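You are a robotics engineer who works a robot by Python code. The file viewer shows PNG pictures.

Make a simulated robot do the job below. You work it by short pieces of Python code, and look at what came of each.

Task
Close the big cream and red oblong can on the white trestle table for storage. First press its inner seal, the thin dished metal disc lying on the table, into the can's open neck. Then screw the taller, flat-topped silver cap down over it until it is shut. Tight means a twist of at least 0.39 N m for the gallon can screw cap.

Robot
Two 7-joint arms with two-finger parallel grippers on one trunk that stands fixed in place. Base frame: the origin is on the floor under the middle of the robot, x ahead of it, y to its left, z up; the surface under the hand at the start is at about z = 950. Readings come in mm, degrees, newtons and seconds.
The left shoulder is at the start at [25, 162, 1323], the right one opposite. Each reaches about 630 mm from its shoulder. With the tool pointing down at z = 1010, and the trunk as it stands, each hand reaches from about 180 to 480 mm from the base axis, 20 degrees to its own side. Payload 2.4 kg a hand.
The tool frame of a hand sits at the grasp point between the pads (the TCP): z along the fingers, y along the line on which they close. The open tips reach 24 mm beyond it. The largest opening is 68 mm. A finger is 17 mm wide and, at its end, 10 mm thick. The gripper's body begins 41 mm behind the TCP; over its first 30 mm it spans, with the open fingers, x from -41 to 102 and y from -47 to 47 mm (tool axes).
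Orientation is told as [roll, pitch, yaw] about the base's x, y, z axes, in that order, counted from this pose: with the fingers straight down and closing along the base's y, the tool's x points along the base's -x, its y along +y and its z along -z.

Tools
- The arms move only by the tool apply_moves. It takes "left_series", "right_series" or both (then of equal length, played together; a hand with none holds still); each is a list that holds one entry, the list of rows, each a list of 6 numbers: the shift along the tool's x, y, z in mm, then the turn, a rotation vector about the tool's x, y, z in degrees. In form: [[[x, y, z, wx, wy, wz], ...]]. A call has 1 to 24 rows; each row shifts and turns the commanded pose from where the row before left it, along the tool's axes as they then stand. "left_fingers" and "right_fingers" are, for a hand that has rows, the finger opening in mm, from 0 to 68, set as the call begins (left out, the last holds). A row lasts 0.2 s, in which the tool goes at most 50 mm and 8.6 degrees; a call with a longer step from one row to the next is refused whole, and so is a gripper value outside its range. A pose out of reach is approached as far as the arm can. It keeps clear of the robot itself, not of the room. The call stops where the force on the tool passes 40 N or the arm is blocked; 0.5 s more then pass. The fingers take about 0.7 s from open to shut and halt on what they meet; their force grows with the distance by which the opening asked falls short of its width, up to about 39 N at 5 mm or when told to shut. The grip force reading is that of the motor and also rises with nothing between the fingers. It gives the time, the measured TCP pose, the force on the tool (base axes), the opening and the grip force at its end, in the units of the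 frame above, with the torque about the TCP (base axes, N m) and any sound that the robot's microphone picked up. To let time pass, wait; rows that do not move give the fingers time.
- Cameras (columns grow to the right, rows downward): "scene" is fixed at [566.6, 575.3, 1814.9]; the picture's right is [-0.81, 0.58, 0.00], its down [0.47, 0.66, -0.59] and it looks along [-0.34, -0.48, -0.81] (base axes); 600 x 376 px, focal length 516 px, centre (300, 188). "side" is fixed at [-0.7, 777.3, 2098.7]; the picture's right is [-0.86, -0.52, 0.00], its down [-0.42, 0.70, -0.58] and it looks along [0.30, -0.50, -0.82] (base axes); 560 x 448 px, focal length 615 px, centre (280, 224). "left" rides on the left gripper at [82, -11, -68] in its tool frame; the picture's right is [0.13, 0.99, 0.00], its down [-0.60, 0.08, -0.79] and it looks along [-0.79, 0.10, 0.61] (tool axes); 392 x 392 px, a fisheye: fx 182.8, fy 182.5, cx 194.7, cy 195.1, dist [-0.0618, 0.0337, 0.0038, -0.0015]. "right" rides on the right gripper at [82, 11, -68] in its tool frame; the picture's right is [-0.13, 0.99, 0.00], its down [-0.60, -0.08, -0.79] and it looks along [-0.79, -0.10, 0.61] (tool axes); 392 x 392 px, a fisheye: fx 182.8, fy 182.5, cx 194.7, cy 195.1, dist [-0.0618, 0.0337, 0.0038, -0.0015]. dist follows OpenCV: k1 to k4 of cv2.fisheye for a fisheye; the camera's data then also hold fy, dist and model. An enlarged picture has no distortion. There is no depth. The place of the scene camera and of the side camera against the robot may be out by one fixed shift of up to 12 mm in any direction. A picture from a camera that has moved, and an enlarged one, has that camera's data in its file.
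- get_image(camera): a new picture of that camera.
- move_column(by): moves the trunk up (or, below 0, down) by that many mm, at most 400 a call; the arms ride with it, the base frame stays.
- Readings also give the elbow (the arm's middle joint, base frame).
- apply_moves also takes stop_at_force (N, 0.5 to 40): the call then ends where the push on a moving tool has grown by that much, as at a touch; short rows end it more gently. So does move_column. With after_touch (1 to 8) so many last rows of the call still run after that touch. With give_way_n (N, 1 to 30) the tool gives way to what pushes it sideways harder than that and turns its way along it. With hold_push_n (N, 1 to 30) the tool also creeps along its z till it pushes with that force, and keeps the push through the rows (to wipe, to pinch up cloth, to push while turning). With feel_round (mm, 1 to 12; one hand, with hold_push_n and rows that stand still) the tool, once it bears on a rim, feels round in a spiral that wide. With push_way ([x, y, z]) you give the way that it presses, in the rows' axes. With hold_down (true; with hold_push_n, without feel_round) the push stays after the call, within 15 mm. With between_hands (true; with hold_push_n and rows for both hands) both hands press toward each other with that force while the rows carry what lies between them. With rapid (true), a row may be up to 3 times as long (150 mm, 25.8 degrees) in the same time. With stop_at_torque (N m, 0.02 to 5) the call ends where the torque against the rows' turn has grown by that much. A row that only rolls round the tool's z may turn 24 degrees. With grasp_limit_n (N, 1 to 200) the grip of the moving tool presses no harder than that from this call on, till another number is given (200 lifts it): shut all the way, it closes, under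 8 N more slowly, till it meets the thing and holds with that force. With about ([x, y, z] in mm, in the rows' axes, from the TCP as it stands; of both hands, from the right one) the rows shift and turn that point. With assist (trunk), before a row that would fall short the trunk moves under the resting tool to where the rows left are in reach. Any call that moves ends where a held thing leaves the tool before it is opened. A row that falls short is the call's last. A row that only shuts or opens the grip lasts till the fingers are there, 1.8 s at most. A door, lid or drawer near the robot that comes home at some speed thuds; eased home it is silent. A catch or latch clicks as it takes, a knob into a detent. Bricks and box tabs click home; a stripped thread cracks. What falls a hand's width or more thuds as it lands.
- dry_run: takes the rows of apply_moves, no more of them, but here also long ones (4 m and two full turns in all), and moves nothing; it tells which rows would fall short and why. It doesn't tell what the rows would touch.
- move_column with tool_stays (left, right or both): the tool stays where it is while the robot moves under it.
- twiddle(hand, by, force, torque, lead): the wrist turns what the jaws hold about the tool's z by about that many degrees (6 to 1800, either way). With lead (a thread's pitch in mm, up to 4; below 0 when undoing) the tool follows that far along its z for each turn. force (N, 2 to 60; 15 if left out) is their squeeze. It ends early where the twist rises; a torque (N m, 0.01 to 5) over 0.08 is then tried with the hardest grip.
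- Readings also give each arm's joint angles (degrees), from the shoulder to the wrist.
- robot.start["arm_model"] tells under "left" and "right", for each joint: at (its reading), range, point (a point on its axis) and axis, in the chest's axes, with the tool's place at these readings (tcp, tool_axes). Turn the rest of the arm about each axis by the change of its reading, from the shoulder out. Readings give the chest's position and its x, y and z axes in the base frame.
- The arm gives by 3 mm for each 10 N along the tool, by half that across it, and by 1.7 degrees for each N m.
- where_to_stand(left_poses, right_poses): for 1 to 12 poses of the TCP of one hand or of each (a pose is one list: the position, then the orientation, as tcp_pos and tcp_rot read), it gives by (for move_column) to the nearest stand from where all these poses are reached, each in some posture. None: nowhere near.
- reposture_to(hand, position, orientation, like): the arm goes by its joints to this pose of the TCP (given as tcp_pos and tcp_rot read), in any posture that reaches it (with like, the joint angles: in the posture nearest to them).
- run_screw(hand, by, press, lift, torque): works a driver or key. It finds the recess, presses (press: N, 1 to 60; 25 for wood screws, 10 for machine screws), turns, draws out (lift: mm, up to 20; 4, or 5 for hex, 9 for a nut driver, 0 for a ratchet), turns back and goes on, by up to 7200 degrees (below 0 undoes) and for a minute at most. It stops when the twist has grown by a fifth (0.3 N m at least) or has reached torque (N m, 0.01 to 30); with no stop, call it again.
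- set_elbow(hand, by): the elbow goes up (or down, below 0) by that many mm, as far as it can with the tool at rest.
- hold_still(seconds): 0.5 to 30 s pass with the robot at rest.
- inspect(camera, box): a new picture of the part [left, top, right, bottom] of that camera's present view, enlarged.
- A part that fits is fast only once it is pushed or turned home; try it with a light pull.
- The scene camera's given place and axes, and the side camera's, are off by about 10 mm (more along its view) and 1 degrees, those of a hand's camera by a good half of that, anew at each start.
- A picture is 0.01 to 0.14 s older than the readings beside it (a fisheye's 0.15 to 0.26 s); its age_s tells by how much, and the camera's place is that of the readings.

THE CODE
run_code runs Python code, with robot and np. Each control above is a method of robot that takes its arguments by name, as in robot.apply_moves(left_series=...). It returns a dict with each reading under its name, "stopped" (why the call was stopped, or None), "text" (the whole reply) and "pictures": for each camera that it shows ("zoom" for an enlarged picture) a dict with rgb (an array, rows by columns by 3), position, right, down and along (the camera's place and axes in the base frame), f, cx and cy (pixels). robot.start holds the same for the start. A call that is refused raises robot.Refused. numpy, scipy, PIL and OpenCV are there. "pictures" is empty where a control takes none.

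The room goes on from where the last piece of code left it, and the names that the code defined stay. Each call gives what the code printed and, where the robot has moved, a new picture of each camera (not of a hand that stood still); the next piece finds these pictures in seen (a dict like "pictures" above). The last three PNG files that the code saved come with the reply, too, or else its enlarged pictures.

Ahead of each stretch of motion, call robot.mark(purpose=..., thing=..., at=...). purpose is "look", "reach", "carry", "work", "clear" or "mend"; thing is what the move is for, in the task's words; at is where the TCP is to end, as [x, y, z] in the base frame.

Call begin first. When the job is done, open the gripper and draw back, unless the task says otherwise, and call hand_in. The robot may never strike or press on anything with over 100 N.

Request:
begin()

```text
The code runs in /workdir/runs/start0.
time: 0.0
left_tcp_pos: [248.3, 368.1, 1408.3]
left_tcp_rot: [0.0, -0.1, 0.1]
left_wrist_force: [-0.1, 0.1, 0.3]
left_wrist_torque: [0.03, 0.03, 0.03]
left_gripper_width: 68.0
left_finger_force: 0.0
left_joint angles: [3.8, 128.2, 16.4, 78.5, 126.5, -112.2, 1.0]
left_elbow: [44.2, 347.0, 1476.4]
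right_tcp_pos: [365.9, 33.1, 1359.6]
right_tcp_rot: [-0.1, 0.0, 0.0]
right_wrist_force: [0.2, -0.2, -0.5]
right_wrist_torque: [0.0, -0.01, -0.01]
right_gripper_width: 68.1
right_finger_force: 0.0
right_joint angles: [115.6, -1.7, -75.1, 52.3, -77.9, 115.3, -120.0]
right_elbow: [241.1, -129.4, 1429.0]
trunk travel left (down, up): [-536.0, 313.0]
chest position: [10.8, 2.9, 1323.8]
chest axes: [[0.9997, 0.0003, -0.0253], [-0.0004, 1.0, -0.0024], [0.0253, 0.0024, 0.9997]]
at 0 s; pictures: scene, right, left, side
```

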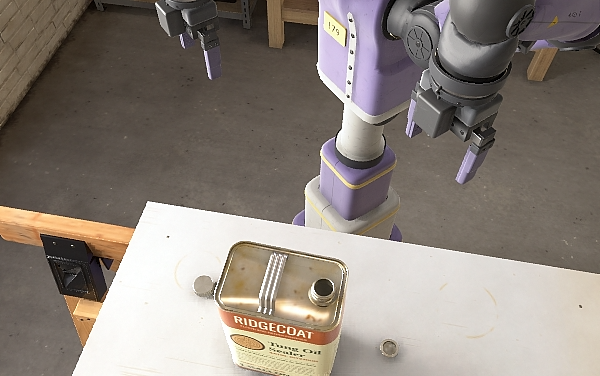

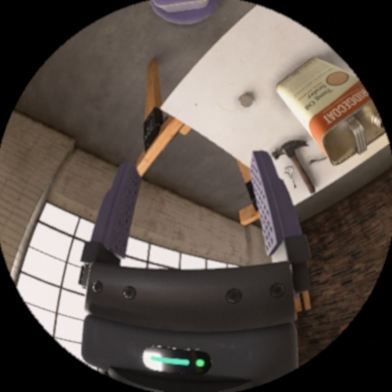

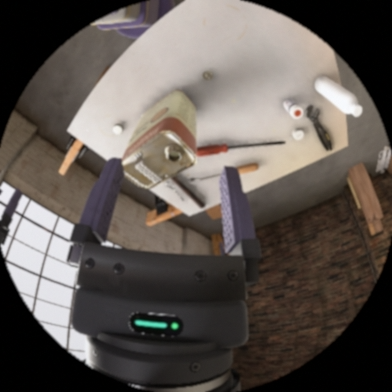

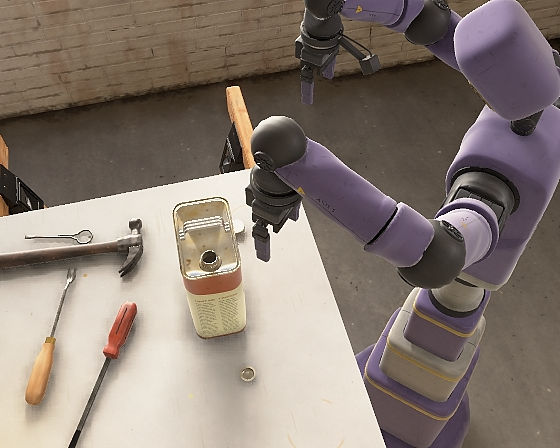

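```python
import json
from PIL import Image
st=robot.start
print(st.keys())
for k,p in st['pictures'].items():
    print(k,{a:(b if a!='rgb' else b.shape) for a,b in p.items()})
print(st['arm_model'])
a=robot.inspect(camera='scene',box=[290,260,350,320]);
b=robot.inspect(camera='scene',box=[365,325,413,373]);
c=robot.inspect(camera='scene',box=[180,262,228,310]);
print({k:v for k,v in a['pictures']['zoom'].items() if k!='rgb'},a['pictures']['zoom']['rgb'].shape)
```

```text
dict_keys(['stopped', 'text', 'time', 'left_tcp_pos', 'left_tcp_rot', 'left_wrist_force', 'left_wrist_torque', 'left_gripper_width', 'left_finger_force', 'left_joint angles', 'left_elbow', 'right_tcp_pos', 'right_tcp_rot', 'right_wrist_force', 'right_wrist_torque', 'right_gripper_width', 'right_finger_force', 'right_joint angles', 'right_elbow', 'trunk travel left (down, up)', 'chest position', 'chest axes', 'pictures', 'arm_model'])
scene {'position': array([ 566.6,  575.3, 1814.9]), 'right': array([-0.8126,  0.5828,  0.    ]), 'down': array([ 0.4715,  0.6574, -0.5878]), 'along': array([-0.3426, -0.4776, -0.809 ]), 'f': 516.5, 'cx': 300.0, 'cy': 188.0, 'age_s': 0.083, 'rgb': (376, 600, 3)}
right {'position': array([ 282.5,   40.7, 1426.4]), 'right': array([ 1.294e-01,  9.916e-01, -4.000e-04]), 'down': array([ 0.6052, -0.0786,  0.7921]), 'along': array([ 0.7855, -0.1028, -0.6103]), 'f': 182.8, 'cx': 194.7, 'cy': 195.1, 'fy': 182.5, 'dist': array([-0.0618,  0.0337,  0.0038, -0.0015]), 'model': 'fisheye', 'age_s': 0.228, 'rgb': (392, 392, 3)}
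left {'position': array([ 166.1,  356.9, 1476.4]), 'right': array([-0.1327,  0.9911,  0.0021]), 'down': array([0.6022, 0.079 , 0.7945]), 'along': array([ 0.7872,  0.1066, -0.6073]), 'f': 182.8, 'cx': 194.7, 'cy': 195.1, 'fy': 182.5, 'dist': array([-0.0618,  0.0337,  0.0038, -0.0015]), 'model': 'fisheye', 'age_s': 0.21, 'rgb': (392, 392, 3)}
side {'position': array([-7.0000e-01,  7.7730e+02,  2.0987e+03]), 'right': array([-0.8567, -0.5158,  0.    ]), 'down': array([-0.4208,  0.6989, -0.5783]), 'along': array([ 0.2983, -0.4955, -0.8158]), 'f': 615.4, 'cx': 280.0, 'cy': 224.0, 'age_s': 0.118, 'rgb': (448, 560, 3)}
{'left': {'at': [3.82, 128.18, 16.38, 78.52, 126.51, -112.21, 0.97], 'range': [[-66.0, 170.0], [-23.0, 147.0], [-147.0, 147.0], [2.0, 144.0], [-164.0, 164.0], [-115.0, 115.0], [-172.0, 172.0]], 'point': [[14.9, 98.0, 0.5], [14.9, 159.1, 0.6], [11.8, 215.4, 45.0], [29.2, 342.2, 156.1], [87.7, 362.2, 199.2], [224.9, 359.9, 260.1], [226.6, 360.2, 205.1]], 'axis': [[0.0001, -1.0, -0.0024], [0.9975, -0.0001, 0.0704], [0.0436, -0.7846, -0.6185], [0.3344, 0.5948, -0.731], [-0.9139, 0.0152, -0.4056], [-0.014, -0.9999, -0.006], [-0.0301, -0.0056, 0.9995]], 'slides': [False, False, False, False, False, False, False], 'tcp': [229.9, 360.8, 94.1], 'tool_axes': [[-0.9995, -0.0027, -0.0302], [-0.0029, 1.0, 0.0055], [0.0301, 0.0056, -0.9995]]}, 'right': {'at': [115.64, -1.68, -75.06, 52.35, -77.94, 115.26, -120.04], 'range': [[-66.0, 170.0], [-23.0, 147.0], [-147.0, 147.0], [2.0, 144.0], [-164.0, 164.0], [-115.0, 115.0], [-172.0, 172.0]], 'point': [[14.9, -104.2, 0.0], [15.0, -165.4, -0.1], [79.5, -163.4, 31.2], [226.5, -133.3, 110.0], [278.5, -93.0, 146.7], [344.6, 24.4, 213.1], [346.1, 24.6, 158.1]], 'axis': [[0.0001, -1.0, -0.0024], [0.4362, 0.0022, -0.8999], [0.8995, 0.0283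, 0.436], [-0.4146, -0.2597, 0.8721], [0.4402, 0.7815, 0.442], [-0.8655, 0.5004, -0.0229], [0.0284, 0.0034, -0.9996]], 'slides': [False, False, False, False, False, False, False], 'tcp': [349.3, 25.0, 47.1], 'tool_axes': [[-0.9996, -0.0003, -0.0284], [-0.0003, 1.0, 0.0034], [0.0284, 0.0034, -0.9996]]}}
{'position': array([ 566.6,  575.3, 1814.9]), 'right': array([-0.8126,  0.5828,  0.    ]), 'down': array([ 0.4715,  0.6574, -0.5878]), 'along': array([-0.3426, -0.4776, -0.809 ]), 'f': 3236.9, 'cx': 174.7, 'cy': -451.2, 'age_s': 0.083} (376, 600, 3)
at 0 s; pictures: 002_zoom.png, 003_zoom.png, 004_zoom.png
```

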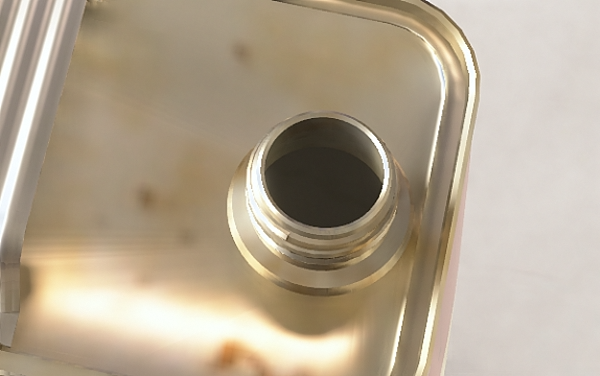

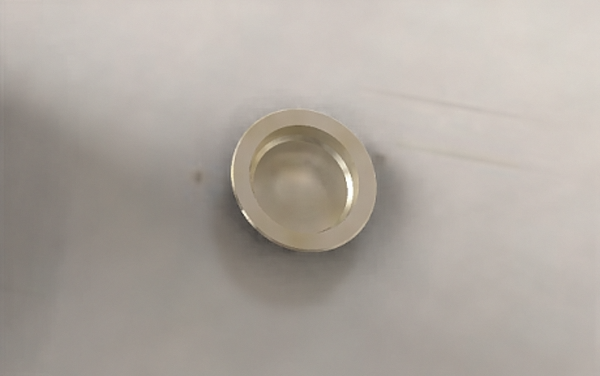

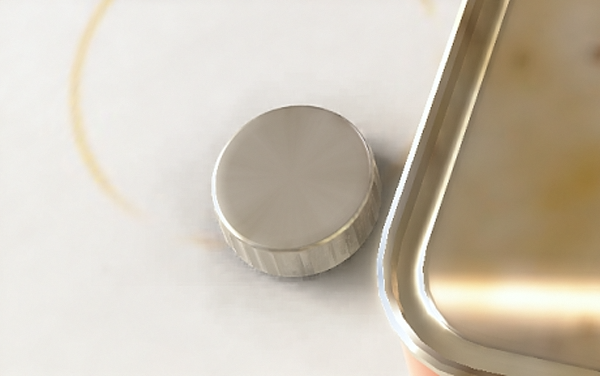

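```python
Z={}
Z['sc_neck']=a['pictures']['zoom'];Z['sc_seal']=b['pictures']['zoom'];Z['sc_cap']=c['pictures']['zoom']
def insp(cam,cx,cy,h):
    return robot.inspect(camera=cam,box=[cx-h,cy-h,cx+h,cy+h])['pictures']['zoom']
Z['si_neck']=insp('side',210,259,28)
Z['si_seal']=insp('side',248,374,28)
Z['si_cap']=insp('side',238,226,28)
for k in Z: print(k,Z[k]['f'],Z[k]['cx'],Z[k]['cy'],Z[k]['rgb'].shape)
```

```text
sc_neck 3236.9 174.7 -451.2 (376, 600, 3)
sc_seal 4046.1 -397.2 -1073.2 (376, 600, 3)
sc_cap 4046.1 1052.0 -579.7 (376, 600, 3)
si_neck 4923.5 840.0 -56.0 (448, 560, 3)
si_seal 4923.5 536.0 -976.0 (448, 560, 3)
si_cap 4923.5 616.0 208.0 (448, 560, 3)
at 0 s; pictures: 005_zoom.png, 006_zoom.png, 007_zoom.png
```

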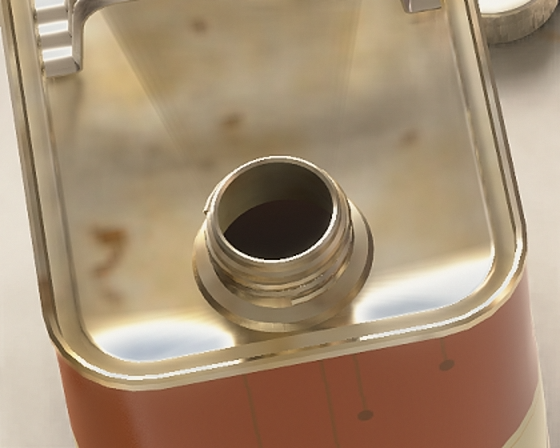

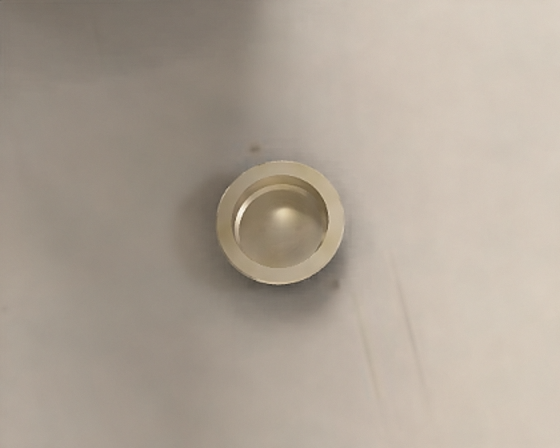

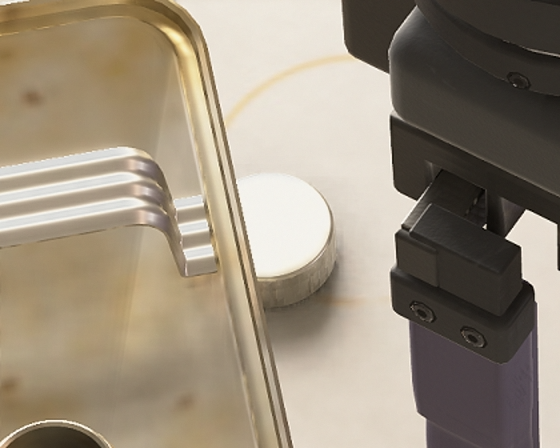

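```python
Z['l_neck']=insp('left',174,154,30)
Z['l_seal']=insp('left',208,75,24)
Z['r_cap']=insp('right',246,99,24)
for k in ['l_neck','l_seal','r_cap']: print(k,{a:b for a,b in Z[k].items() if a!='rgb'},Z[k]['rgb'].shape)
```

```text
l_neck {'position': array([ 166.1,  356.9, 1476.4]), 'right': array([-0.1327,  0.9911,  0.0021]), 'down': array([0.6022, 0.079 , 0.7945]), 'along': array([ 0.7872,  0.1066, -0.6073]), 'f': 1067.4, 'cx': 329.6, 'cy': 456.9, 'age_s': 0.21} (392, 392, 3)
l_seal {'position': array([ 166.1,  356.9, 1476.4]), 'right': array([-0.1327,  0.9911,  0.0021]), 'down': array([0.6022, 0.079 , 0.7945]), 'along': array([ 0.7872,  0.1066, -0.6073]), 'f': 815.8, 'cx': 114.3, 'cy': 875.7, 'age_s': 0.21} (392, 392, 3)
r_cap {'position': array([ 282.5,   40.7, 1426.4]), 'right': array([ 1.294e-01,  9.916e-01, -4.000e-04]), 'down': array([ 0.6052, -0.0786,  0.7921]), 'along': array([ 0.7855, -0.1028, -0.6103]), 'f': 889.0, 'cx': -116.7, 'cy': 769.5, 'age_s': 0.228} (392, 392, 3)
at 0 s; pictures: 008_zoom.png, 009_zoom.png, 010_zoom.png
```

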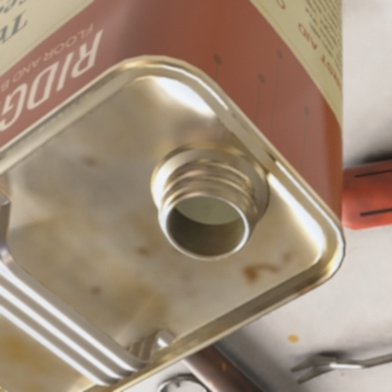

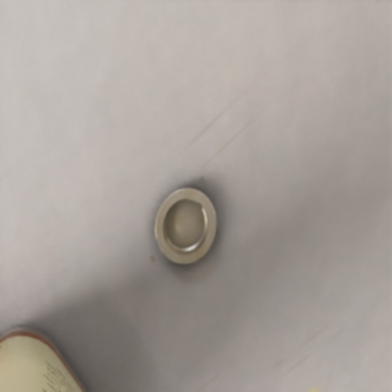

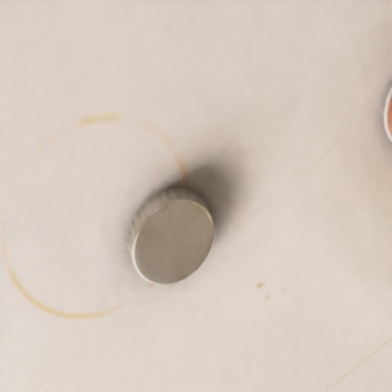

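```python
def ray(p,u,v):
    d=p['along']+p['right']*(u-p['cx'])/p['f']+p['down']*(v-p['cy'])/p.get('fy',p['f'])
    return np.array(p['position'],float),d/np.linalg.norm(d)
def tri(rs):
    A=np.zeros((3,3));B=np.zeros(3)
    for o,d in rs:
        M=np.eye(3)-np.outer(d,d);A+=M;B+=M@o
    x=np.linalg.solve(A,B)
    return x,[round(float(np.linalg.norm(np.cross(x-o,d))),1) for o,d in rs]
def onz(r,z):
    o,d=r;return o+d*(z-o[2])/d[2]
def proj(p,X):
    d=np.array(X,float)-p['position']
    x,y,z=d@p['right'],d@p['down'],d@p['along']
    if p.get('model')=='fisheye':
        r=np.hypot(x,y);th=np.arctan2(r,z);k=p['dist'];td=th*(1+k[0]*th**2+k[1]*th**4+k[2]*th**6+k[3]*th**8)
        return np.array([p['cx']+p['f']*td*x/r,p['cy']+p['fy']*td*y/r])
    return np.array([p['cx']+p['f']*x/z,p['cy']+p['f']*y/z])
np.set_printoptions(precision=2,suppress=True)
neck=[ray(Z['sc_neck'],323,173),ray(Z['si_neck'],277,210),ray(Z['l_neck'],206,225)]
seal=[ray(Z['sc_seal'],304,179),ray(Z['si_seal'],280.5,222),ray(Z['l_seal'],185.5,225.5)]
cap=[ray(Z['sc_cap'],293,177),ray(Z['si_cap'],277,225),ray(Z['r_cap'],174,241)]
for n,rs in [('neck',neck),('seal',seal),('cap',cap)]:
    print(n,tri(rs),tri(rs[:2]),tri([rs[0],rs[2]]),tri(rs[1:]))
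for z in (950,958,965):
    print(z,[onz(r,z) for r in seal],[onz(r,z+8) for r in cap])
```

```text
neck (array([ 384.24,  359.24, 1219.82]), [8.0, 5.0, 10.8]) (array([ 382.86,  368.61, 1228.89]), [0.7, 0.7]) (array([ 382.06,  357.17, 1220.64]), [9.1, 9.1]) (array([ 399.3 ,  350.57, 1200.07]), [4.4, 4.4])
seal (array([283.19, 420.31, 966.04]), [8.7, 3.3, 10.9]) (array([281.16, 428.14, 977.62]), [0.9, 0.9]) (array([282.76, 418.81, 969.27]), [9.7, 9.7]) (array([293.59, 413.67, 934.41]), [1.7, 1.7])
cap (array([477.7 , 153.51, 983.16]), [3.8, 6.5, 4.0]) (array([ 476.33,  164.39, 1002.22]), [0.5, 0.5]) (array([474.9 , 152.36, 979.08]), [1.4, 1.4]) (array([481.17, 152.05, 979.36]), [4.7, 4.7])
950 [array([272.02, 424.17, 950.  ]), array([287.96, 418.61, 950.  ]), array([291.58, 412.13, 950.  ])] [array([471.5 , 142.64, 958.  ]), array([495.63, 139.06, 958.  ]), array([485.24, 156.87, 958.  ])]
958 [array([274.74, 425.57, 958.  ]), array([285.95, 421.11, 958.  ]), array([289.67, 411.29, 958.  ])] [array([472.39, 146.68, 966.  ]), array([492.15, 143.53, 966.  ]), array([481.77, 154.88, 966.  ])]
965 [array([277.12, 426.79, 965.  ]), array([284.19, 423.3 , 965.  ]), array([288.  , 410.56, 965.  ])] [array([473.16, 150.21, 973.  ]), array([489.11, 147.45, 973.  ]), array([478.74, 153.15, 973.  ])]
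at 0 s; pictures: none, as the robot has not moved
```

```python
Z['sc_can']=insp('scene',281,300,70)
Z['si_can']=insp('side',210,268,78)
Z['l_can']=insp('left',162,140,60)
```

```text
at 0 s; pictures: 011_zoom.png, 012_zoom.png, 013_zoom.png
```

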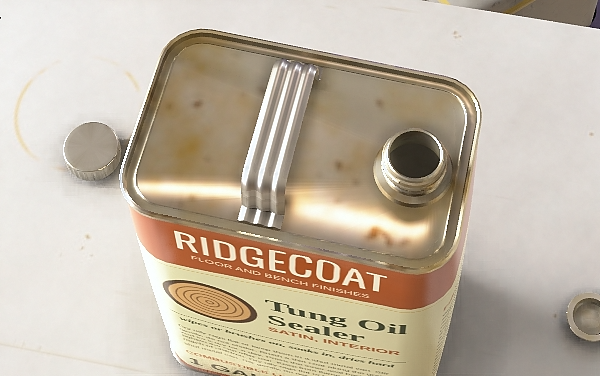

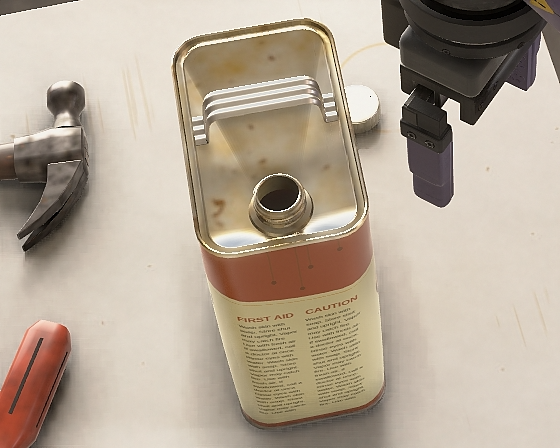

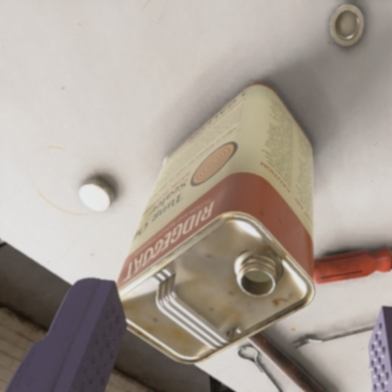

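```python
Z['sc_lf']=insp('scene',450,140,50)
Z['sc_rf']=insp('scene',200,45,42)
Z['si_lf']=insp('side',272,228,40)
```

```text
at 0 s; pictures: 014_zoom.png, 015_zoom.png, 016_zoom.png
```

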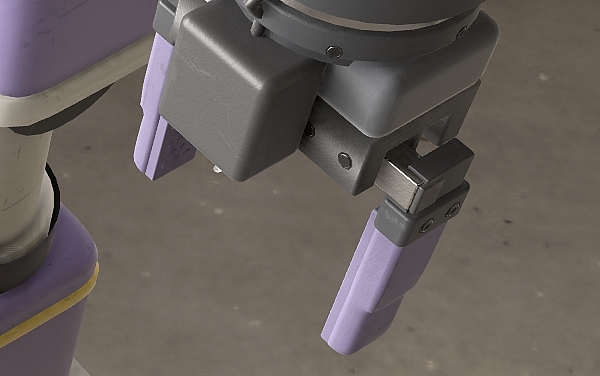

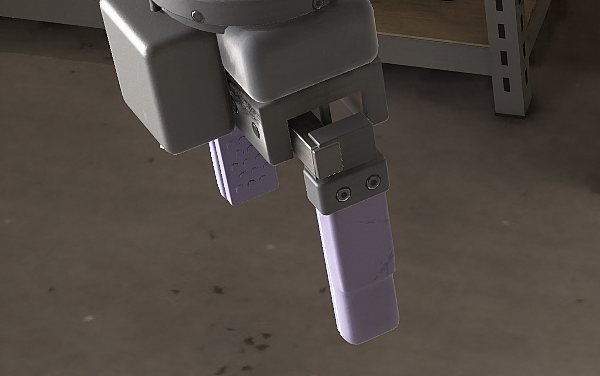

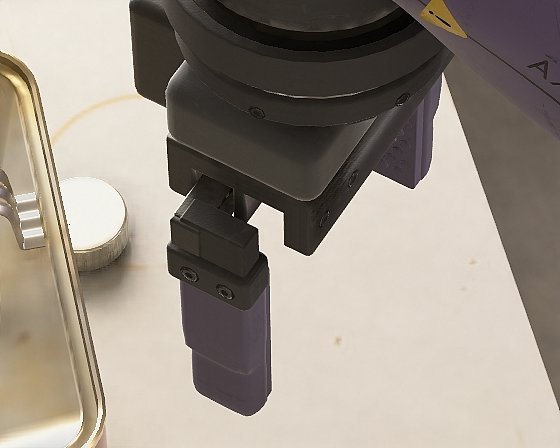

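```python
Z['si_rf']=insp('side',318,75,40)
Z['l_f']=robot.inspect(camera='left',box=[70,110,270,310])['pictures']['zoom']
Z['r_can']=insp('right',325,110,62)
```

```text
at 0 s; pictures: 017_zoom.png, 018_zoom.png, 019_zoom.png
```

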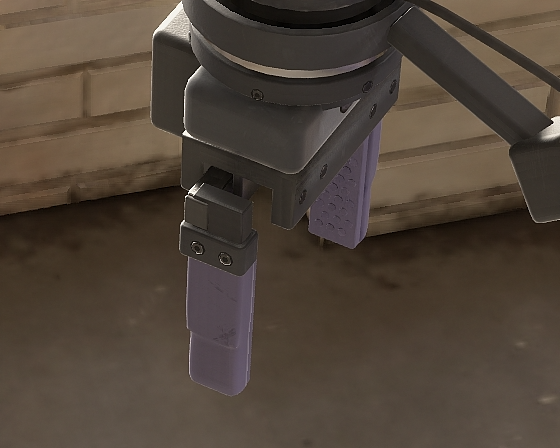

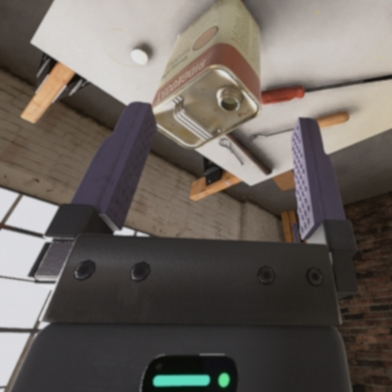

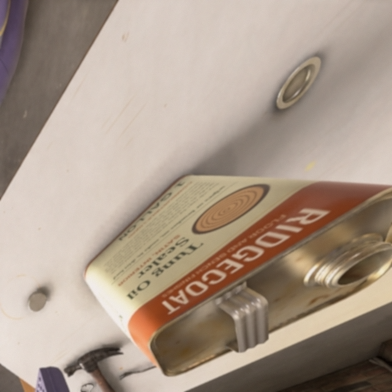

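```python
from scipy.spatial.transform import Rotation as Rot
from scipy.optimize import least_squares
R0=np.diag([-1.,1,-1])
def Rtool(rpy): return Rot.from_euler('xyz',rpy,degrees=True).as_matrix()@R0
def rpy_of(R): return Rot.from_matrix(R@R0.T).as_euler('xyz',degrees=True)
def pose(r,h): return np.array(r[h+'_tcp_pos'],float),Rtool(r[h+'_tcp_rot'])
for k in Z: Z[k]['cam']={'sc':'scene','si':'side','l':'left','r':'right'}[k.split('_')[0]]
for k in st['pictures']:
    Z['0_'+k]=dict(st['pictures'][k]);Z['0_'+k]['cam']=k
CAM={k:np.zeros(6) for k in ['scene','side','left','right']}
def corr(p,C=None):
    C=C or CAM
    e=C[p['cam']]
    M=np.array([p['right'],p['down'],p['along']],float).T
    q={k:v for k,v in p.items()}
    q['position']=np.array(p['position'],float)+M@e[:3]
    M2=M@Rot.from_rotvec(np.radians(e[3:])).as_matrix()
    q['right'],q['down'],q['along']=M2.T
    return q
# observations: (pic, name, u, v, sigma_px, toolpose or None)
L0=pose(st,'left');Rr0=pose(st,'right')
OBS=[('sc_neck','neck',323,173,1.5,None),('si_neck','neck',277,210,1.5,None),('l_neck','neck',206,225,1.5,None),
('sc_seal','seal',304,179,1.5,None),('si_seal','seal',280.5,222,1.5,None),('l_seal','seal',185.5,225.5,1,None),('r_can','seal',298,82,1.5,None),
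('sc_cap','cap',293,177,1.5,None),('si_cap','cap',275,226,4,None),('r_cap','cap',174,241,1.5,None),('l_can','cap',94,197,1,None),
('sc_seal','sp1',198,177,2,None),('si_seal','sp1',254,148,2,None),('l_seal','sp1',153,258,1.5,None),
('sc_seal','sp2',379,158,2,None),('si_seal','sp2',335,285,2,None),('l_seal','sp2',202,180,1.5,None),
('sc_neck','sp3',146,197,3,None),('si_neck','sp3',233,121,3,None),('l_neck','sp3',123,243,3,None),
('0_scene','tc',148,202,1,None),('0_right','tc',161,108,1,None),('0_left','tc',68,130,1,None),
('sc_lf','sA',426,225,2,L0),('sc_lf','sB',452,209,2,L0),('sc_lf','tip',366,341,3,L0),
('sc_rf','sA',343,194,2,Rr0),('sc_rf','sB',373,182,2,Rr0),('sc_rf','tip',375,337,3,Rr0),
('si_lf','sA',189,274,2,L0),('si_lf','sB',225,292,2,L0),('si_lf','tip',222,405,3,L0),
('si_rf','sA',197,248,2,Rr0),('si_rf','sB',225,259,2,Rr0),('si_rf','tip',212,390,3,Rr0)]
PT={'neck':[384,359,1219],'seal':[283,420,960],'cap':[478,153,975],'sp1':[300,400,950],'sp2':[270,430,950],'sp3':[400,340,1200],'tc':[400,0,950]}
def solve(verbose=True):
    global CAM,PT,FING
    names=list(PT);cams=list(CAM)
    def unpack(x):
        C={k:x[6*i:6*i+6] for i,k in enumerate(cams)}
        sh=x[24:27];fg=x[27:30]
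        P={n:x[30+3*i:33+3*i] for i,n in enumerate(names)}
        return C,sh,fg,P
    def res(x,show=False):
        C,sh,fg,P=unpack(x);r=[]
        for o in OBS:
            pic,n,u,v,s,tp=o
            if tp is None: X=P[n]
            else:
                hw=(tp[2] if len(tp)>2 else 68)/2
                sg=-1 if n.endswith('-') else 1
                loc={'sA':[-fg[0],hw+fg[1],fg[2]],'sB':[fg[0],hw+fg[1],fg[2]],'tip':[0,hw+9.3,23.5]}[n.rstrip('-')]
                loc=np.array(loc)*[sg,sg,1]
                X=tp[0]+tp[1]@loc
            e=proj(corr(Z[pic],C),X)-[u,v]
            if show: print(pic,n,e)
            r+=list(e/s)
        for k in ['scene','side']:
            p=Z['0_'+k];M=np.array([p['right'],p['down'],p['along']]).T
            r+=list((C[k][:3]-M.T@sh)/[6,6,10])+list(C[k][3:]/0.6)
        r+=list(sh/5)
        for k in ['left','right']:
            r+=list(C[k][:3]/[3.5,3.5,5])+list(C[k][3:]/0.4)
        r+=[(P['sp1'][2]-P['tc'][2])/0.5,(P['sp2'][2]-P['tc'][2])/0.5,(P['sp1'][2]-950)/8]
        return np.array(r)
    x0=np.r_[np.concatenate([CAM[k] for k in cams]),0,0,0,5,14,-28,np.concatenate([PT[n] for n in names])]
    s=least_squares(res,x0,loss='soft_l1',f_scale=2)
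    CAM,sh,FING,PT=unpack(s.x)
    cov=np.linalg.inv(s.jac.T@s.jac);sd=np.sqrt(np.diag(cov))
    if verbose: res(s.x,True)
    print(CAM,sh,FING,s.cost)
    for i,n in enumerate(names): print(n,PT[n],sd[30+3*i:33+3*i])
solve()
```

```text
sc_neck neck [ 0.31 -0.44]
si_neck neck [-1.14 -0.01]
l_neck neck [-0.58 -0.81]
sc_seal seal [ 0.19 -0.3 ]
si_seal seal [0.38 0.28]
l_seal seal [0.24 0.49]
r_can seal [-0.97  0.04]
sc_cap cap [-0.17 -0.02]
si_cap cap [-3.38 -0.64]
r_cap cap [ 0.38 -0.35]
l_can cap [-0.54 -0.56]
sc_seal sp1 [-0.08  0.27]
si_seal sp1 [0.33 0.43]
l_seal sp1 [-0.48  0.18]
sc_seal sp2 [0.31 0.21]
si_seal sp2 [-0.42 -0.78]
l_seal sp2 [ 0.08 -0.55]
sc_neck sp3 [-2.87 -0.02]
si_neck sp3 [4.95 0.08]
l_neck sp3 [14.94  1.98]
0_scene tc [0.23 0.16]
0_right tc [0.31 0.21]
0_left tc [-1.17  0.24]
sc_lf sA [ 0.16 -0.16]
sc_lf sB [ 0.47 -0.48]
sc_lf tip [-0.54  2.82]
sc_rf sA [-0.3   0.52]
sc_rf sB [-0.5   0.11]
sc_rf tip [1.21 0.22]
si_lf sA [-0.    0.03]
si_lf sB [-0.33 -0.21]
si_lf tip [ 0.35 -0.33]
si_rf sA [0.41 0.2 ]
si_rf sB [0.45 0.39]
si_rf tip [-0.22 -0.47]
{'scene': array([-10.35,   2.04,  -6.54,  -0.29,  -0.19,  -0.98]), 'side': array([-0.54, -2.79,  3.15, -0.42,  0.08,  0.4 ]), 'left': array([14.61, -3.31, -0.11,  0.19, -0.14,  0.2 ]), 'right': array([ 1.41, -3.62, 15.53, -0.18, -0.19, -0.2 ])} [ 3.56 -1.68  0.22] [  4.78  13.19 -35.  ] 25.30445245918012
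neck [ 388.78  361.68 1208.37] [1.   0.82 1.43]
seal [284.13 425.61 955.96] [2.05 1.54 3.21]
cap [488.03 149.89 964.97] [2.2  1.93 3.28]
sp1 [301.12 411.4  950.78] [2.08 1.54 3.25]
sp2 [265.95 430.55 950.68] [2.08 1.59 3.27]
sp3 [ 417.24  338.12 1189.33] [1.18 1.08 1.86]
tc [490.92 -80.22 950.71] [2.92 3.48 3.26]
at 0 s; pictures: none, as the robot has not moved
```

```python
OBS=[o for o in OBS if not(o[0]=='l_neck' and o[1]=='sp3')]
def cr(k,u,v): return ray(corr(Z[k]),u,v)
for z in (1190,1195):
    print(z,'scene rim',[onz(cr('sc_can',*p),z)[:2] for p in [(205,30),(445,76),(480,115),(463,235),(415,274),(150,214),(120,175),(160,58)]])
    print(z,'side rim',[onz(cr('si_can',*p),z)[:2] for p in [(195,38),(310,17),(338,42),(368,200),(348,233),(225,256),(195,232),(172,68)]])
def circle_fit(k,pts,z):
    P=np.array([onz(cr(k,*p),z)[:2] for p in pts])
    s=least_squares(lambda x:np.linalg.norm(P-x[:2],axis=1)-x[2],np.r_[P.mean(0),10]);return s.x
import cv2
def overlay(k,curves,name,scale=2,crop=None):
    p=corr(Z[k]) if isinstance(k,str) else corr(k)
    im=cv2.resize(np.ascontiguousarray(p['rgb']),None,fx=scale,fy=scale,interpolation=cv2.INTER_CUBIC)
    cols=[(255,0,0),(0,200,0),(0,0,255),(255,0,255),(0,200,200),(255,128,0)]
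    for i,c in enumerate(curves):
        for X in c:
            u,v=proj(p,X)*scale
            if abs(u)<1e4 and abs(v)<1e4: cv2.circle(im,(int(round(u)),int(round(v))),1,cols[i%6],-1)
    if crop: im=im[crop[1]*scale:crop[3]*scale,crop[0]*scale:crop[2]*scale]
    Image.fromarray(im).save(name)
def circ(c,r,dz=0,n=48):
    t=np.linspace(0,2*np.pi,n,endpoint=False);return np.c_[c[0]+r*np.cos(t),c[1]+r*np.sin(t),c[2]+dz+0*t]
N=PT['neck'];S=PT['seal'];C_=PT['cap']
overlay('sc_neck',[circ(N,12),circ(N,13.6),circ(N,15.2,-5),circ(N,19,-17)],'o1.png',3,(190,80,450,320))
overlay('sc_seal',[circ(S,15.5),circ(S,11.7),circ(S,11.7,-4)],'o2.png',4,(210,90,400,280))
overlay('sc_cap',[circ(C_,17.8),circ(C_,18.3,-14)],'o3.png',4,(195,90,400,290))
for nm,P in [('seal',[284,426,975]),('neck',[389,362,1235]),('cap',[488,150,978])]:
    for yaw in (-60,-30,0,30,60,90):
        r=robot.where_to_stand(left_poses=[P+[0,0,yaw]])
        print(nm,yaw,r['text'])
for yaw in (0,30,60):
    print(robot.where_to_stand(right_poses=[[488,150,978,0,0,yaw]])['text'])
```

```text
1190 scene rim [array([431.39, 237.11]), array([344.77, 329.23]), array([343.52, 356.62]), array([388.62, 401.55]), array([418.55, 403.91]), array([505.26, 308.45]), array([507.26, 282.86]), array([458.92, 238.14])]
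1190 side rim [array([509.22, 283.65]), array([455.1, 232. ]), array([428.4 , 239.66]), array([347.59, 329.71]), array([345.37, 355.11]), array([399.25, 405.18]), array([424.16, 400.86]), array([507.77, 310.38])]
1195 scene rim [array([432.56, 239.78]), array([346.62, 331.17]), array([345.39, 358.35]), array([390.13, 402.92]), array([419.82, 405.26]), array([505.84, 310.55]), array([507.83, 285.17]), array([459.87, 240.81])]
1195 side rim [array([506.43, 286.35]), array([452.61, 234.98]), array([426.05, 242.6 ]), array([345.69, 332.15]), array([343.48, 357.42]), array([397.06, 407.22]), array([421.83, 402.92]), array([504.98, 312.94])]
seal -60 by: -100.0
seal -30 by: -100.0
seal 0 by: -100.0
seal 30 by: -100.0
seal 60 by: -100.0
seal 90 by: -100.0
neck -60 by: 0.0
neck -30 by: 0.0
neck 0 by: 0.0
neck 30 by: 0.0
neck 60 by: 0.0
neck 90 by: 0.0
cap -60 by: None
cap -30 by: None
cap 0 by: None
cap 30 by: None
cap 60 by: None
cap 90 by: None
by: None
by: None
by: None
at 0 s; pictures: scene, side, o1.png, o2.png, o3.png
```

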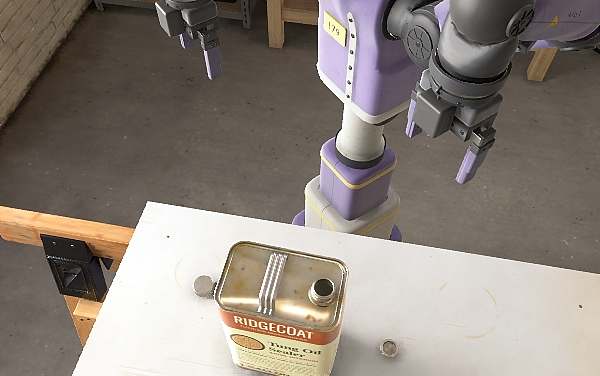

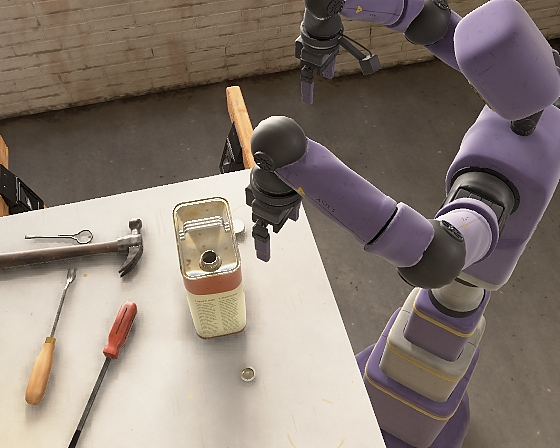

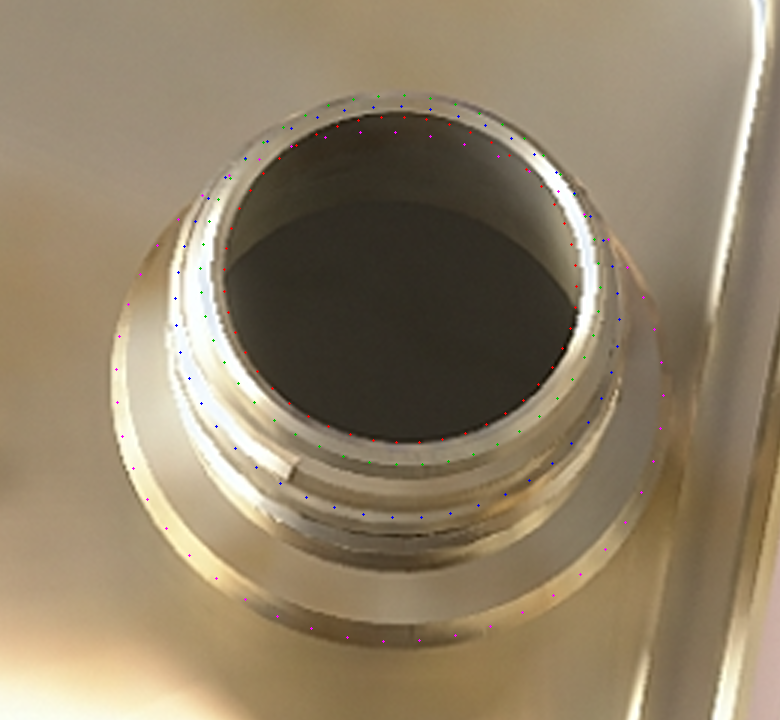

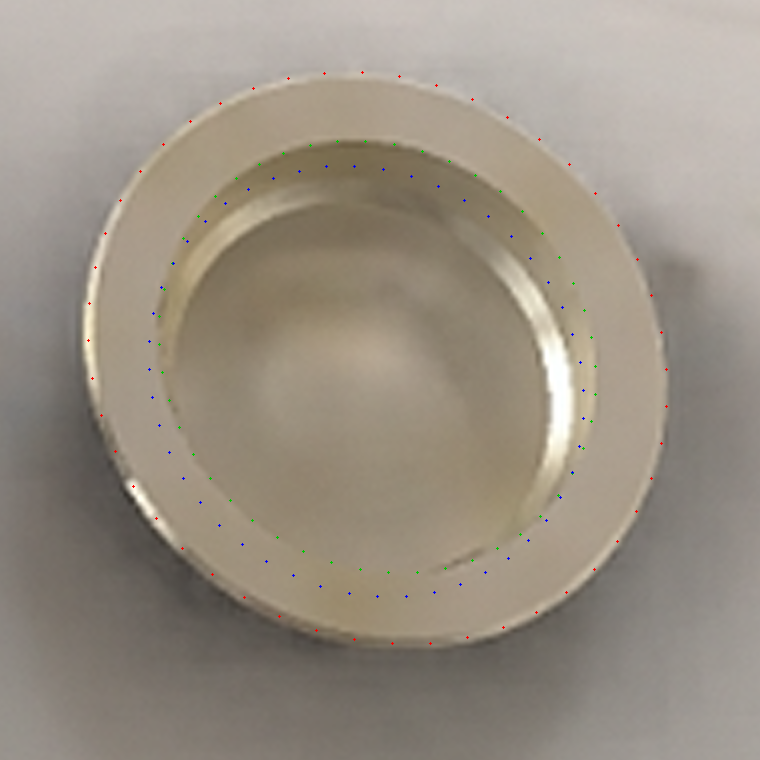

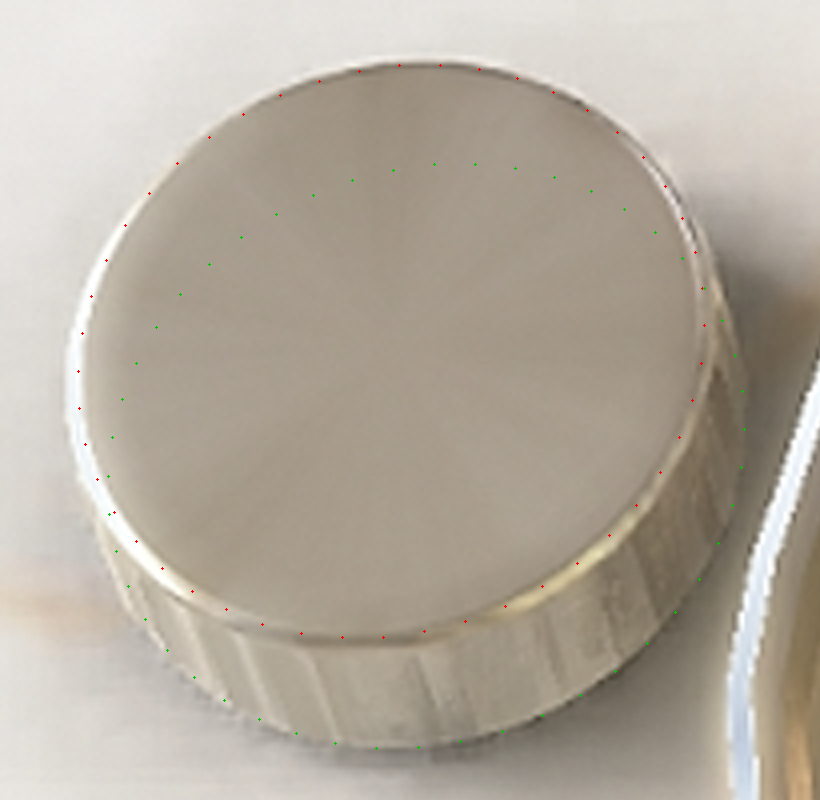

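```python
for tilt in (3,5,8,10,12,15,20):
    print(tilt,robot.where_to_stand(left_poses=[[488-18*np.sin(np.radians(tilt)),150,977,0,-tilt,0]])['text'], Rtool([0,-tilt,0])[:,2])
AM=st['arm_model']
def fk(h,q,cp,cax):
    m=AM[h];T=np.eye(4);pts=[]
    for i in range(7):
        a=np.array(m['axis'][i]);a=a/np.linalg.norm(a);p=np.array(m['point'][i])
        pts.append(T[:3,:3]@p+T[:3,3])
        Ri=Rot.from_rotvec(a*np.radians(q[i]-m['at'][i])).as_matrix()
        Ti=np.eye(4);Ti[:3,:3]=Ri;Ti[:3,3]=p-Ri@p
        T=T@Ti
    A=np.array(cax).T;cp=np.array(cp)
    tcp=T[:3,:3]@np.array(m['tcp'])+T[:3,3]
    R=T[:3,:3]@np.array(m['tool_axes']).T
    return cp+A@tcp,A@R,[cp+A@p for p in pts]
for h in ('left','right'):
    p,R,pts=fk(h,st[h+'_joint angles'],st['chest position'],st['chest axes']);print(p,rpy_of(R),pts)
for pit in (-45,-60,-75,-90):
    for z in (1100,1160):
        R=Rtool([0,pit,44]);tip=np.array([422,251,z]);P=tip-24*R[:,2]
        print(pit,z,robot.where_to_stand(right_poses=[list(P)+[0,pit,44]],left_poses=[[389,362,1225,0,0,0]])['text'])
print(tri([cr('sc_lf',240,182),cr('si_lf',135,93)]),L0[0])
print(tri([cr('sc_rf',172,154),cr('si_rf',153,125)]),Rr0[0])
```

```text
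3 by: -200.0 [ 0.05  0.   -1.  ]
5 by: -200.0 [ 0.09  0.   -1.  ]
8 by: -200.0 [ 0.14  0.   -0.99]
10 by: -200.0 [ 0.17  0.   -0.98]
12 by: -200.0 [ 0.21  0.   -0.98]
15 by: -200.0 [ 0.26  0.   -0.97]
20 by: -200.0 [ 0.34  0.   -0.94]
[ 242.95  363.99 1411.28] [ 0.21 -0.3   0.22] [array([  25.67,  100.91, 1323.69]), array([  25.65,  162.01, 1323.64]), array([  23.66,  218.4 , 1367.99]), array([  43.85,  345.42, 1478.36]), array([ 103.41,  365.54, 1519.93]), array([ 242.1 ,  363.42, 1577.36]), array([ 242.43,  363.61, 1522.34])]
[ 361.16   28.04 1361.64] [ 0.02 -0.07 -0.03] [array([  25.74, -101.3 , 1323.67]), array([  25.86, -162.5 , 1323.72]), array([  91.15, -160.38, 1353.33]), array([ 240.14, -129.98, 1428.19]), array([ 293.1,  -89.6, 1463.4]), array([ 360.96,   27.96, 1527.71]), array([ 360.96,   27.99, 1472.69])]
-45 1100 by: None
-45 1160 by: 0.0
-60 1100 by: 0.0
-60 1160 by: 0.0
-75 1100 by: 0.0
-75 1160 by: 0.0
-90 1100 by: None
-90 1160 by: 0.0
(array([ 287.93,  382.36, 1450.88]), [0.2, 0.2]) [ 248.3  368.1 1408.3]
(array([ 405.28,   46.81, 1401.87]), [0.0, 0.0]) [ 365.9   33.1 1359.6]
at 0 s; pictures: scene, side
```

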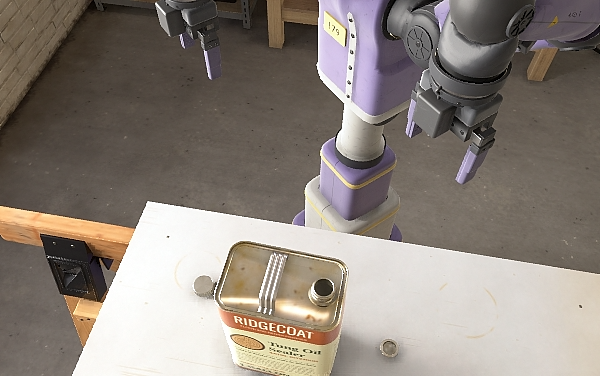

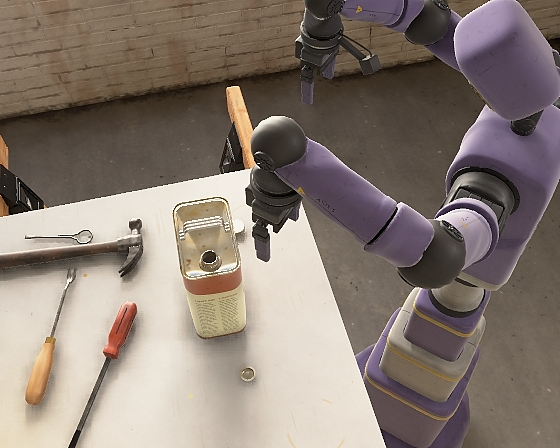

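```python
from scipy.spatial.transform import Slerp
from scipy.interpolate import PchipInterpolator
def to_rows(start,poses):
    p,R=start;rows=[]
    for q,S_ in poses:
        rows.append([float(v) for v in np.r_[R.T@(np.array(q)-p),np.degrees(Rot.from_matrix(R.T@S_).as_rotvec())]])
        p,R=np.array(q,float),S_
    return rows
def path(start,way,n=None,v=35,w=7,ease=True):
    P=np.array([start[0]]+[np.array(x[0],float) for x in way]);Rs=Rot.from_matrix([start[1]]+[x[1] for x in way])
    seg=[max(np.linalg.norm(P[i+1]-P[i])/v,np.degrees((Rs[i].inv()*Rs[i+1]).magnitude())/w,1e-3) for i in range(len(P)-1)]
    s=np.r_[0,np.cumsum(seg)]
    if n is None: n=max(1,int(np.ceil(s[-1]))+(2 if ease and s[-1]>1 else 0))
    wt=np.ones(n)
    if ease and n>=4: wt[0]=.4;wt[-1]=.3;wt[-2]=.7;wt[1]=min(wt[1],.8)
    t=np.minimum(np.cumsum(wt)/wt.sum()*s[-1],s[-1])
    f=PchipInterpolator(s,P) if len(P)>2 else (lambda u:P[0]+(P[1]-P[0])*u/s[-1])
    sl=Slerp(s,Rs)
    return [(f(u),sl(u).as_matrix()) for u in t]
def mx(rows): 
    r=np.array(rows);return len(r),np.linalg.norm(r[:,:3],axis=1).max(),np.linalg.norm(r[:,3:],axis=1).max()
cur=st
for yaw in (0,20,45):
    rows=to_rows(L0,path(L0,[([278,424,1230],Rtool([0,0,yaw*.6])),([284,426,975],Rtool([0,0,yaw]))]))
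    print(yaw,mx(rows),robot.dry_run(left_series=[rows])['text'])
```

```text
0 (15, np.float64(34.71168342192308), np.float64(0.025157710769953635)) left hand would fall short: row 14, 15 (row 14: joint 1 at its end (1 is at the shoulder); short by 21.0 mm and 0.0 degrees; another posture of the arm reaches the last pose; with assist the robot looks for a place from which the rows are in reach)
20 (15, np.float64(34.71168342192308), np.float64(2.1169879669078973)) left hand would fall short: row 14, 15 (row 14: joint 1 at its end (1 is at the shoulder); short by 21.0 mm and 1.0 degrees; another posture of the arm reaches the last pose; with assist the robot looks for a place from which the rows are in reach)
45 (15, np.float64(34.71168342192308), np.float64(4.785324300317666)) left hand would fall short: row 14, 15 (row 14: joint 1 at its end (1 is at the shoulder); short by 21.0 mm and 1.0 degrees; another posture of the arm reaches the last pose; with assist the robot looks for a place from which the rows are in reach)
at 0 s; pictures: scene, side
```

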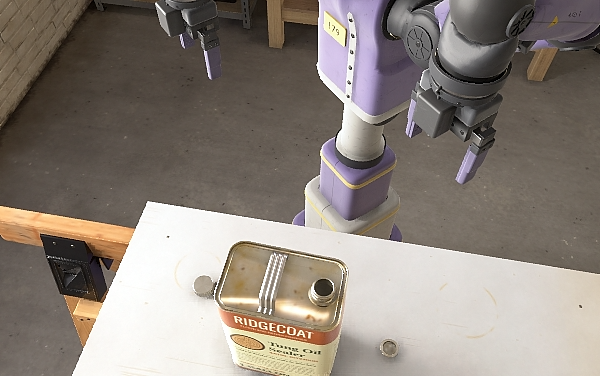

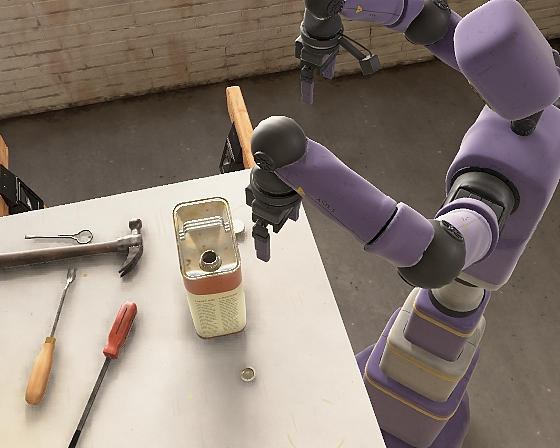

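```python
CP=np.array(st['chest position']);CA=st['chest axes']
OFF={h:np.array(st[h+'_tcp_pos'])-fk(h,st[h+'_joint angles'],CP,CA)[0] for h in('left','right')}
def FK(h,q,dz=0,cp=None,ca=None): return fk(h,q,(CP+[0,0,dz] if cp is None else np.array(cp))+OFF[h],CA if ca is None else ca)
def ik(h,P,R,q0,dz=0,fix=None,**kw):
    lo,hi=np.array(AM[h]['range']).T
    def f(q):
        p,Rq,pts=FK(h,q,dz,**kw)
        r=list(p-P)+list(3*np.degrees(Rot.from_matrix(Rq@R.T).as_rotvec()))+list(0.01*(q-q0))
        if fix: r.append((q[fix[0]]-fix[1])*.3)
        return r
    s=least_squares(f,np.clip(q0,lo+.1,hi-.1),bounds=(lo,hi));return s.x,np.linalg.norm(s.fun[:6])
q0=np.array(st['left_joint angles'])
for dz,P in [(-100,[275,430,1200]),(-100,[280,428,1100]),(-100,[284,426,1060]),(0,[284,426,1160])]:
  for j1 in (60,80,100,120):
    q,e=ik('left',np.array(P),Rtool([0,0,0]),np.array([j1,70,-70,70,90,-90,0.]),dz,fix=(0,j1))
    print(dz,P,q,round(e,1),'elbow',FK('left',q,dz)[2][3])
    if e<2:
        for t in (.25,.5,.75):
            p,R,pts=FK('left',q0+(q-q0)*t,dz);print('    ',p,rpy_of(R))
```

```text
-100 [275, 430, 1200] [ 134.67   81.25 -106.47   80.13   91.84 -115.     -1.62] 11.8 elbow [  80.5   398.73 1257.45]
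-100 [275, 430, 1200] [ 140.64   80.21 -113.59   79.26   93.16 -115.     -1.92] 8.1 elbow [  80.75  397.77 1262.79]
-100 [275, 430, 1200] [ 144.4    79.67 -118.     79.     94.04 -115.     -2.03] 5.5 elbow [  80.13  397.31 1265.92]
-100 [275, 430, 1200] [ 147.39   79.34 -121.43   79.01   94.72 -115.     -2.05] 3.2 elbow [  79.13  397.09 1268.11]
-100 [280, 428, 1100] [  60.03   88.1   -47.13   89.36   88.86 -101.67    0.74] 0.0 elbow [  63.38  404.57 1221.9 ]
     [ 225.2   424.96 1260.58] [-1.48 -1.48  8.47]
     [ 221.28  451.97 1199.19] [-3.13 -0.64 10.98]
     [ 241.    450.77 1140.93] [-3.07  0.29  7.82]
-100 [280, 428, 1100] [  80.     88.49  -67.86   89.36   89.57 -100.91    0.75] 0.0 elbow [  62.88  404.61 1224.44]
     [ 214.76  432.79 1258.76] [-2.42 -1.97 10.79]
     [ 208.74  459.26 1190.96] [-5.2  -0.79 13.68]
     [ 234.3   452.91 1131.65] [-5.11  0.36  9.32]
-100 [280, 428, 1100] [  99.98   88.59  -88.4    89.35   90.09 -100.35    0.75] 0.0 elbow [  62.52  404.62 1226.32]
     [ 204.4   440.09 1255.7 ] [-3.6  -2.37 13.02]
     [ 198.    464.27 1180.05] [-7.72 -0.72 15.97]
     [ 230.52  451.96 1120.64] [-7.47  0.53 10.21]
-100 [280, 428, 1100] [ 119.96   88.51 -108.92   89.35   90.61  -99.8     0.75] 0.0 elbow [  62.19  404.61 1228.17]
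     [ 194.36  446.74 1251.33] [-5.   -2.68 15.16]
     [ 189.8   466.68 1166.83] [-10.61  -0.46  17.76]
     [ 230.19  447.81 1108.82] [-10.02   0.76  10.4 ]
-100 [284, 426, 1060] [ 60.02  88.4  -56.66  89.94  89.16 -92.13   1.26] 0.0 elbow [  62.85  404.63 1218.2 ]
     [ 228.38  429.25 1252.23] [-1.47 -1.68  9.61]
     [ 225.79  457.47 1180.69] [-2.99 -0.75 12.54]
     [ 245.81  453.71 1111.62] [-2.86  0.3   8.99]
-100 [284, 426, 1060] [ 79.99  88.62 -77.24  89.94  89.72 -91.53   1.26] 0.0 elbow [  62.79  404.65 1220.28]
     [ 217.81  437.12 1250.34] [-2.43 -2.15 11.92]
     [ 213.14  464.37 1172.25] [-5.07 -0.83 15.22]
     [ 239.12  454.96 1102.19] [-4.9   0.42 10.48]
-100 [284, 426, 1060] [ 99.97  88.64 -97.72  89.94  90.2  -91.01   1.26] 0.0 elbow [  62.75  404.65 1222.04]
     [ 207.37  444.39 1247.18] [-3.62 -2.53 14.16]
     [ 202.4   468.73 1161.08] [-7.59 -0.7  17.5 ]
     [ 235.44  452.84 1091.05] [-7.27  0.64 11.35]
-100 [284, 426, 1060] [ 119.94   88.47 -118.26   89.93   90.73  -90.44    1.26] 0.0 elbow [  62.72  404.64 1223.99]
     [ 197.31  450.95 1242.64] [-5.05 -2.8  16.3 ]
     [ 194.39  470.25 1147.53] [-10.51  -0.35  19.27]
     [ 235.34  447.26 1079.12] [-9.84  0.92 11.53]
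0 [284, 426, 1160] [ 60.02  88.4  -56.66  89.94  89.16 -92.13   1.26] 0.0 elbow [  62.85  404.63 1318.2 ]
     [ 228.38  429.25 1352.23] [-1.47 -1.68  9.61]
     [ 225.79  457.47 1280.69] [-2.99 -0.75 12.54]
     [ 245.81  453.71 1211.62] [-2.86  0.3   8.99]
0 [284, 426, 1160] [ 79.99  88.62 -77.24  89.94  89.72 -91.53   1.26] 0.0 elbow [  62.79  404.65 1320.28]
     [ 217.81  437.12 1350.34] [-2.43 -2.15 11.92]
     [ 213.14  464.37 1272.25] [-5.07 -0.83 15.22]
     [ 239.12  454.96 1202.19] [-4.9   0.42 10.48]
0 [284, 426, 1160] [ 99.97  88.64 -97.72  89.94  90.2  -91.01   1.26] 0.0 elbow [  62.75  404.65 1322.04]
     [ 207.37  444.39 1347.18] [-3.62 -2.53 14.16]
     [ 202.4   468.73 1261.08] [-7.59 -0.7  17.5 ]
     [ 235.44  452.84 1191.05] [-7.27  0.64 11.35]
0 [284, 426, 1160] [ 119.94   88.47 -118.26   89.93   90.73  -90.44    1.26] 0.0 elbow [  62.72  404.64 1323.99]
     [ 197.31  450.95 1342.64] [-5.05 -2.8  16.3 ]
     [ 194.39  470.25 1247.53] [-10.51  -0.35  19.27]
     [ 235.34  447.26 1179.12] [-9.84  0.92 11.53]
at 0 s; pictures: none, as the robot has not moved
```

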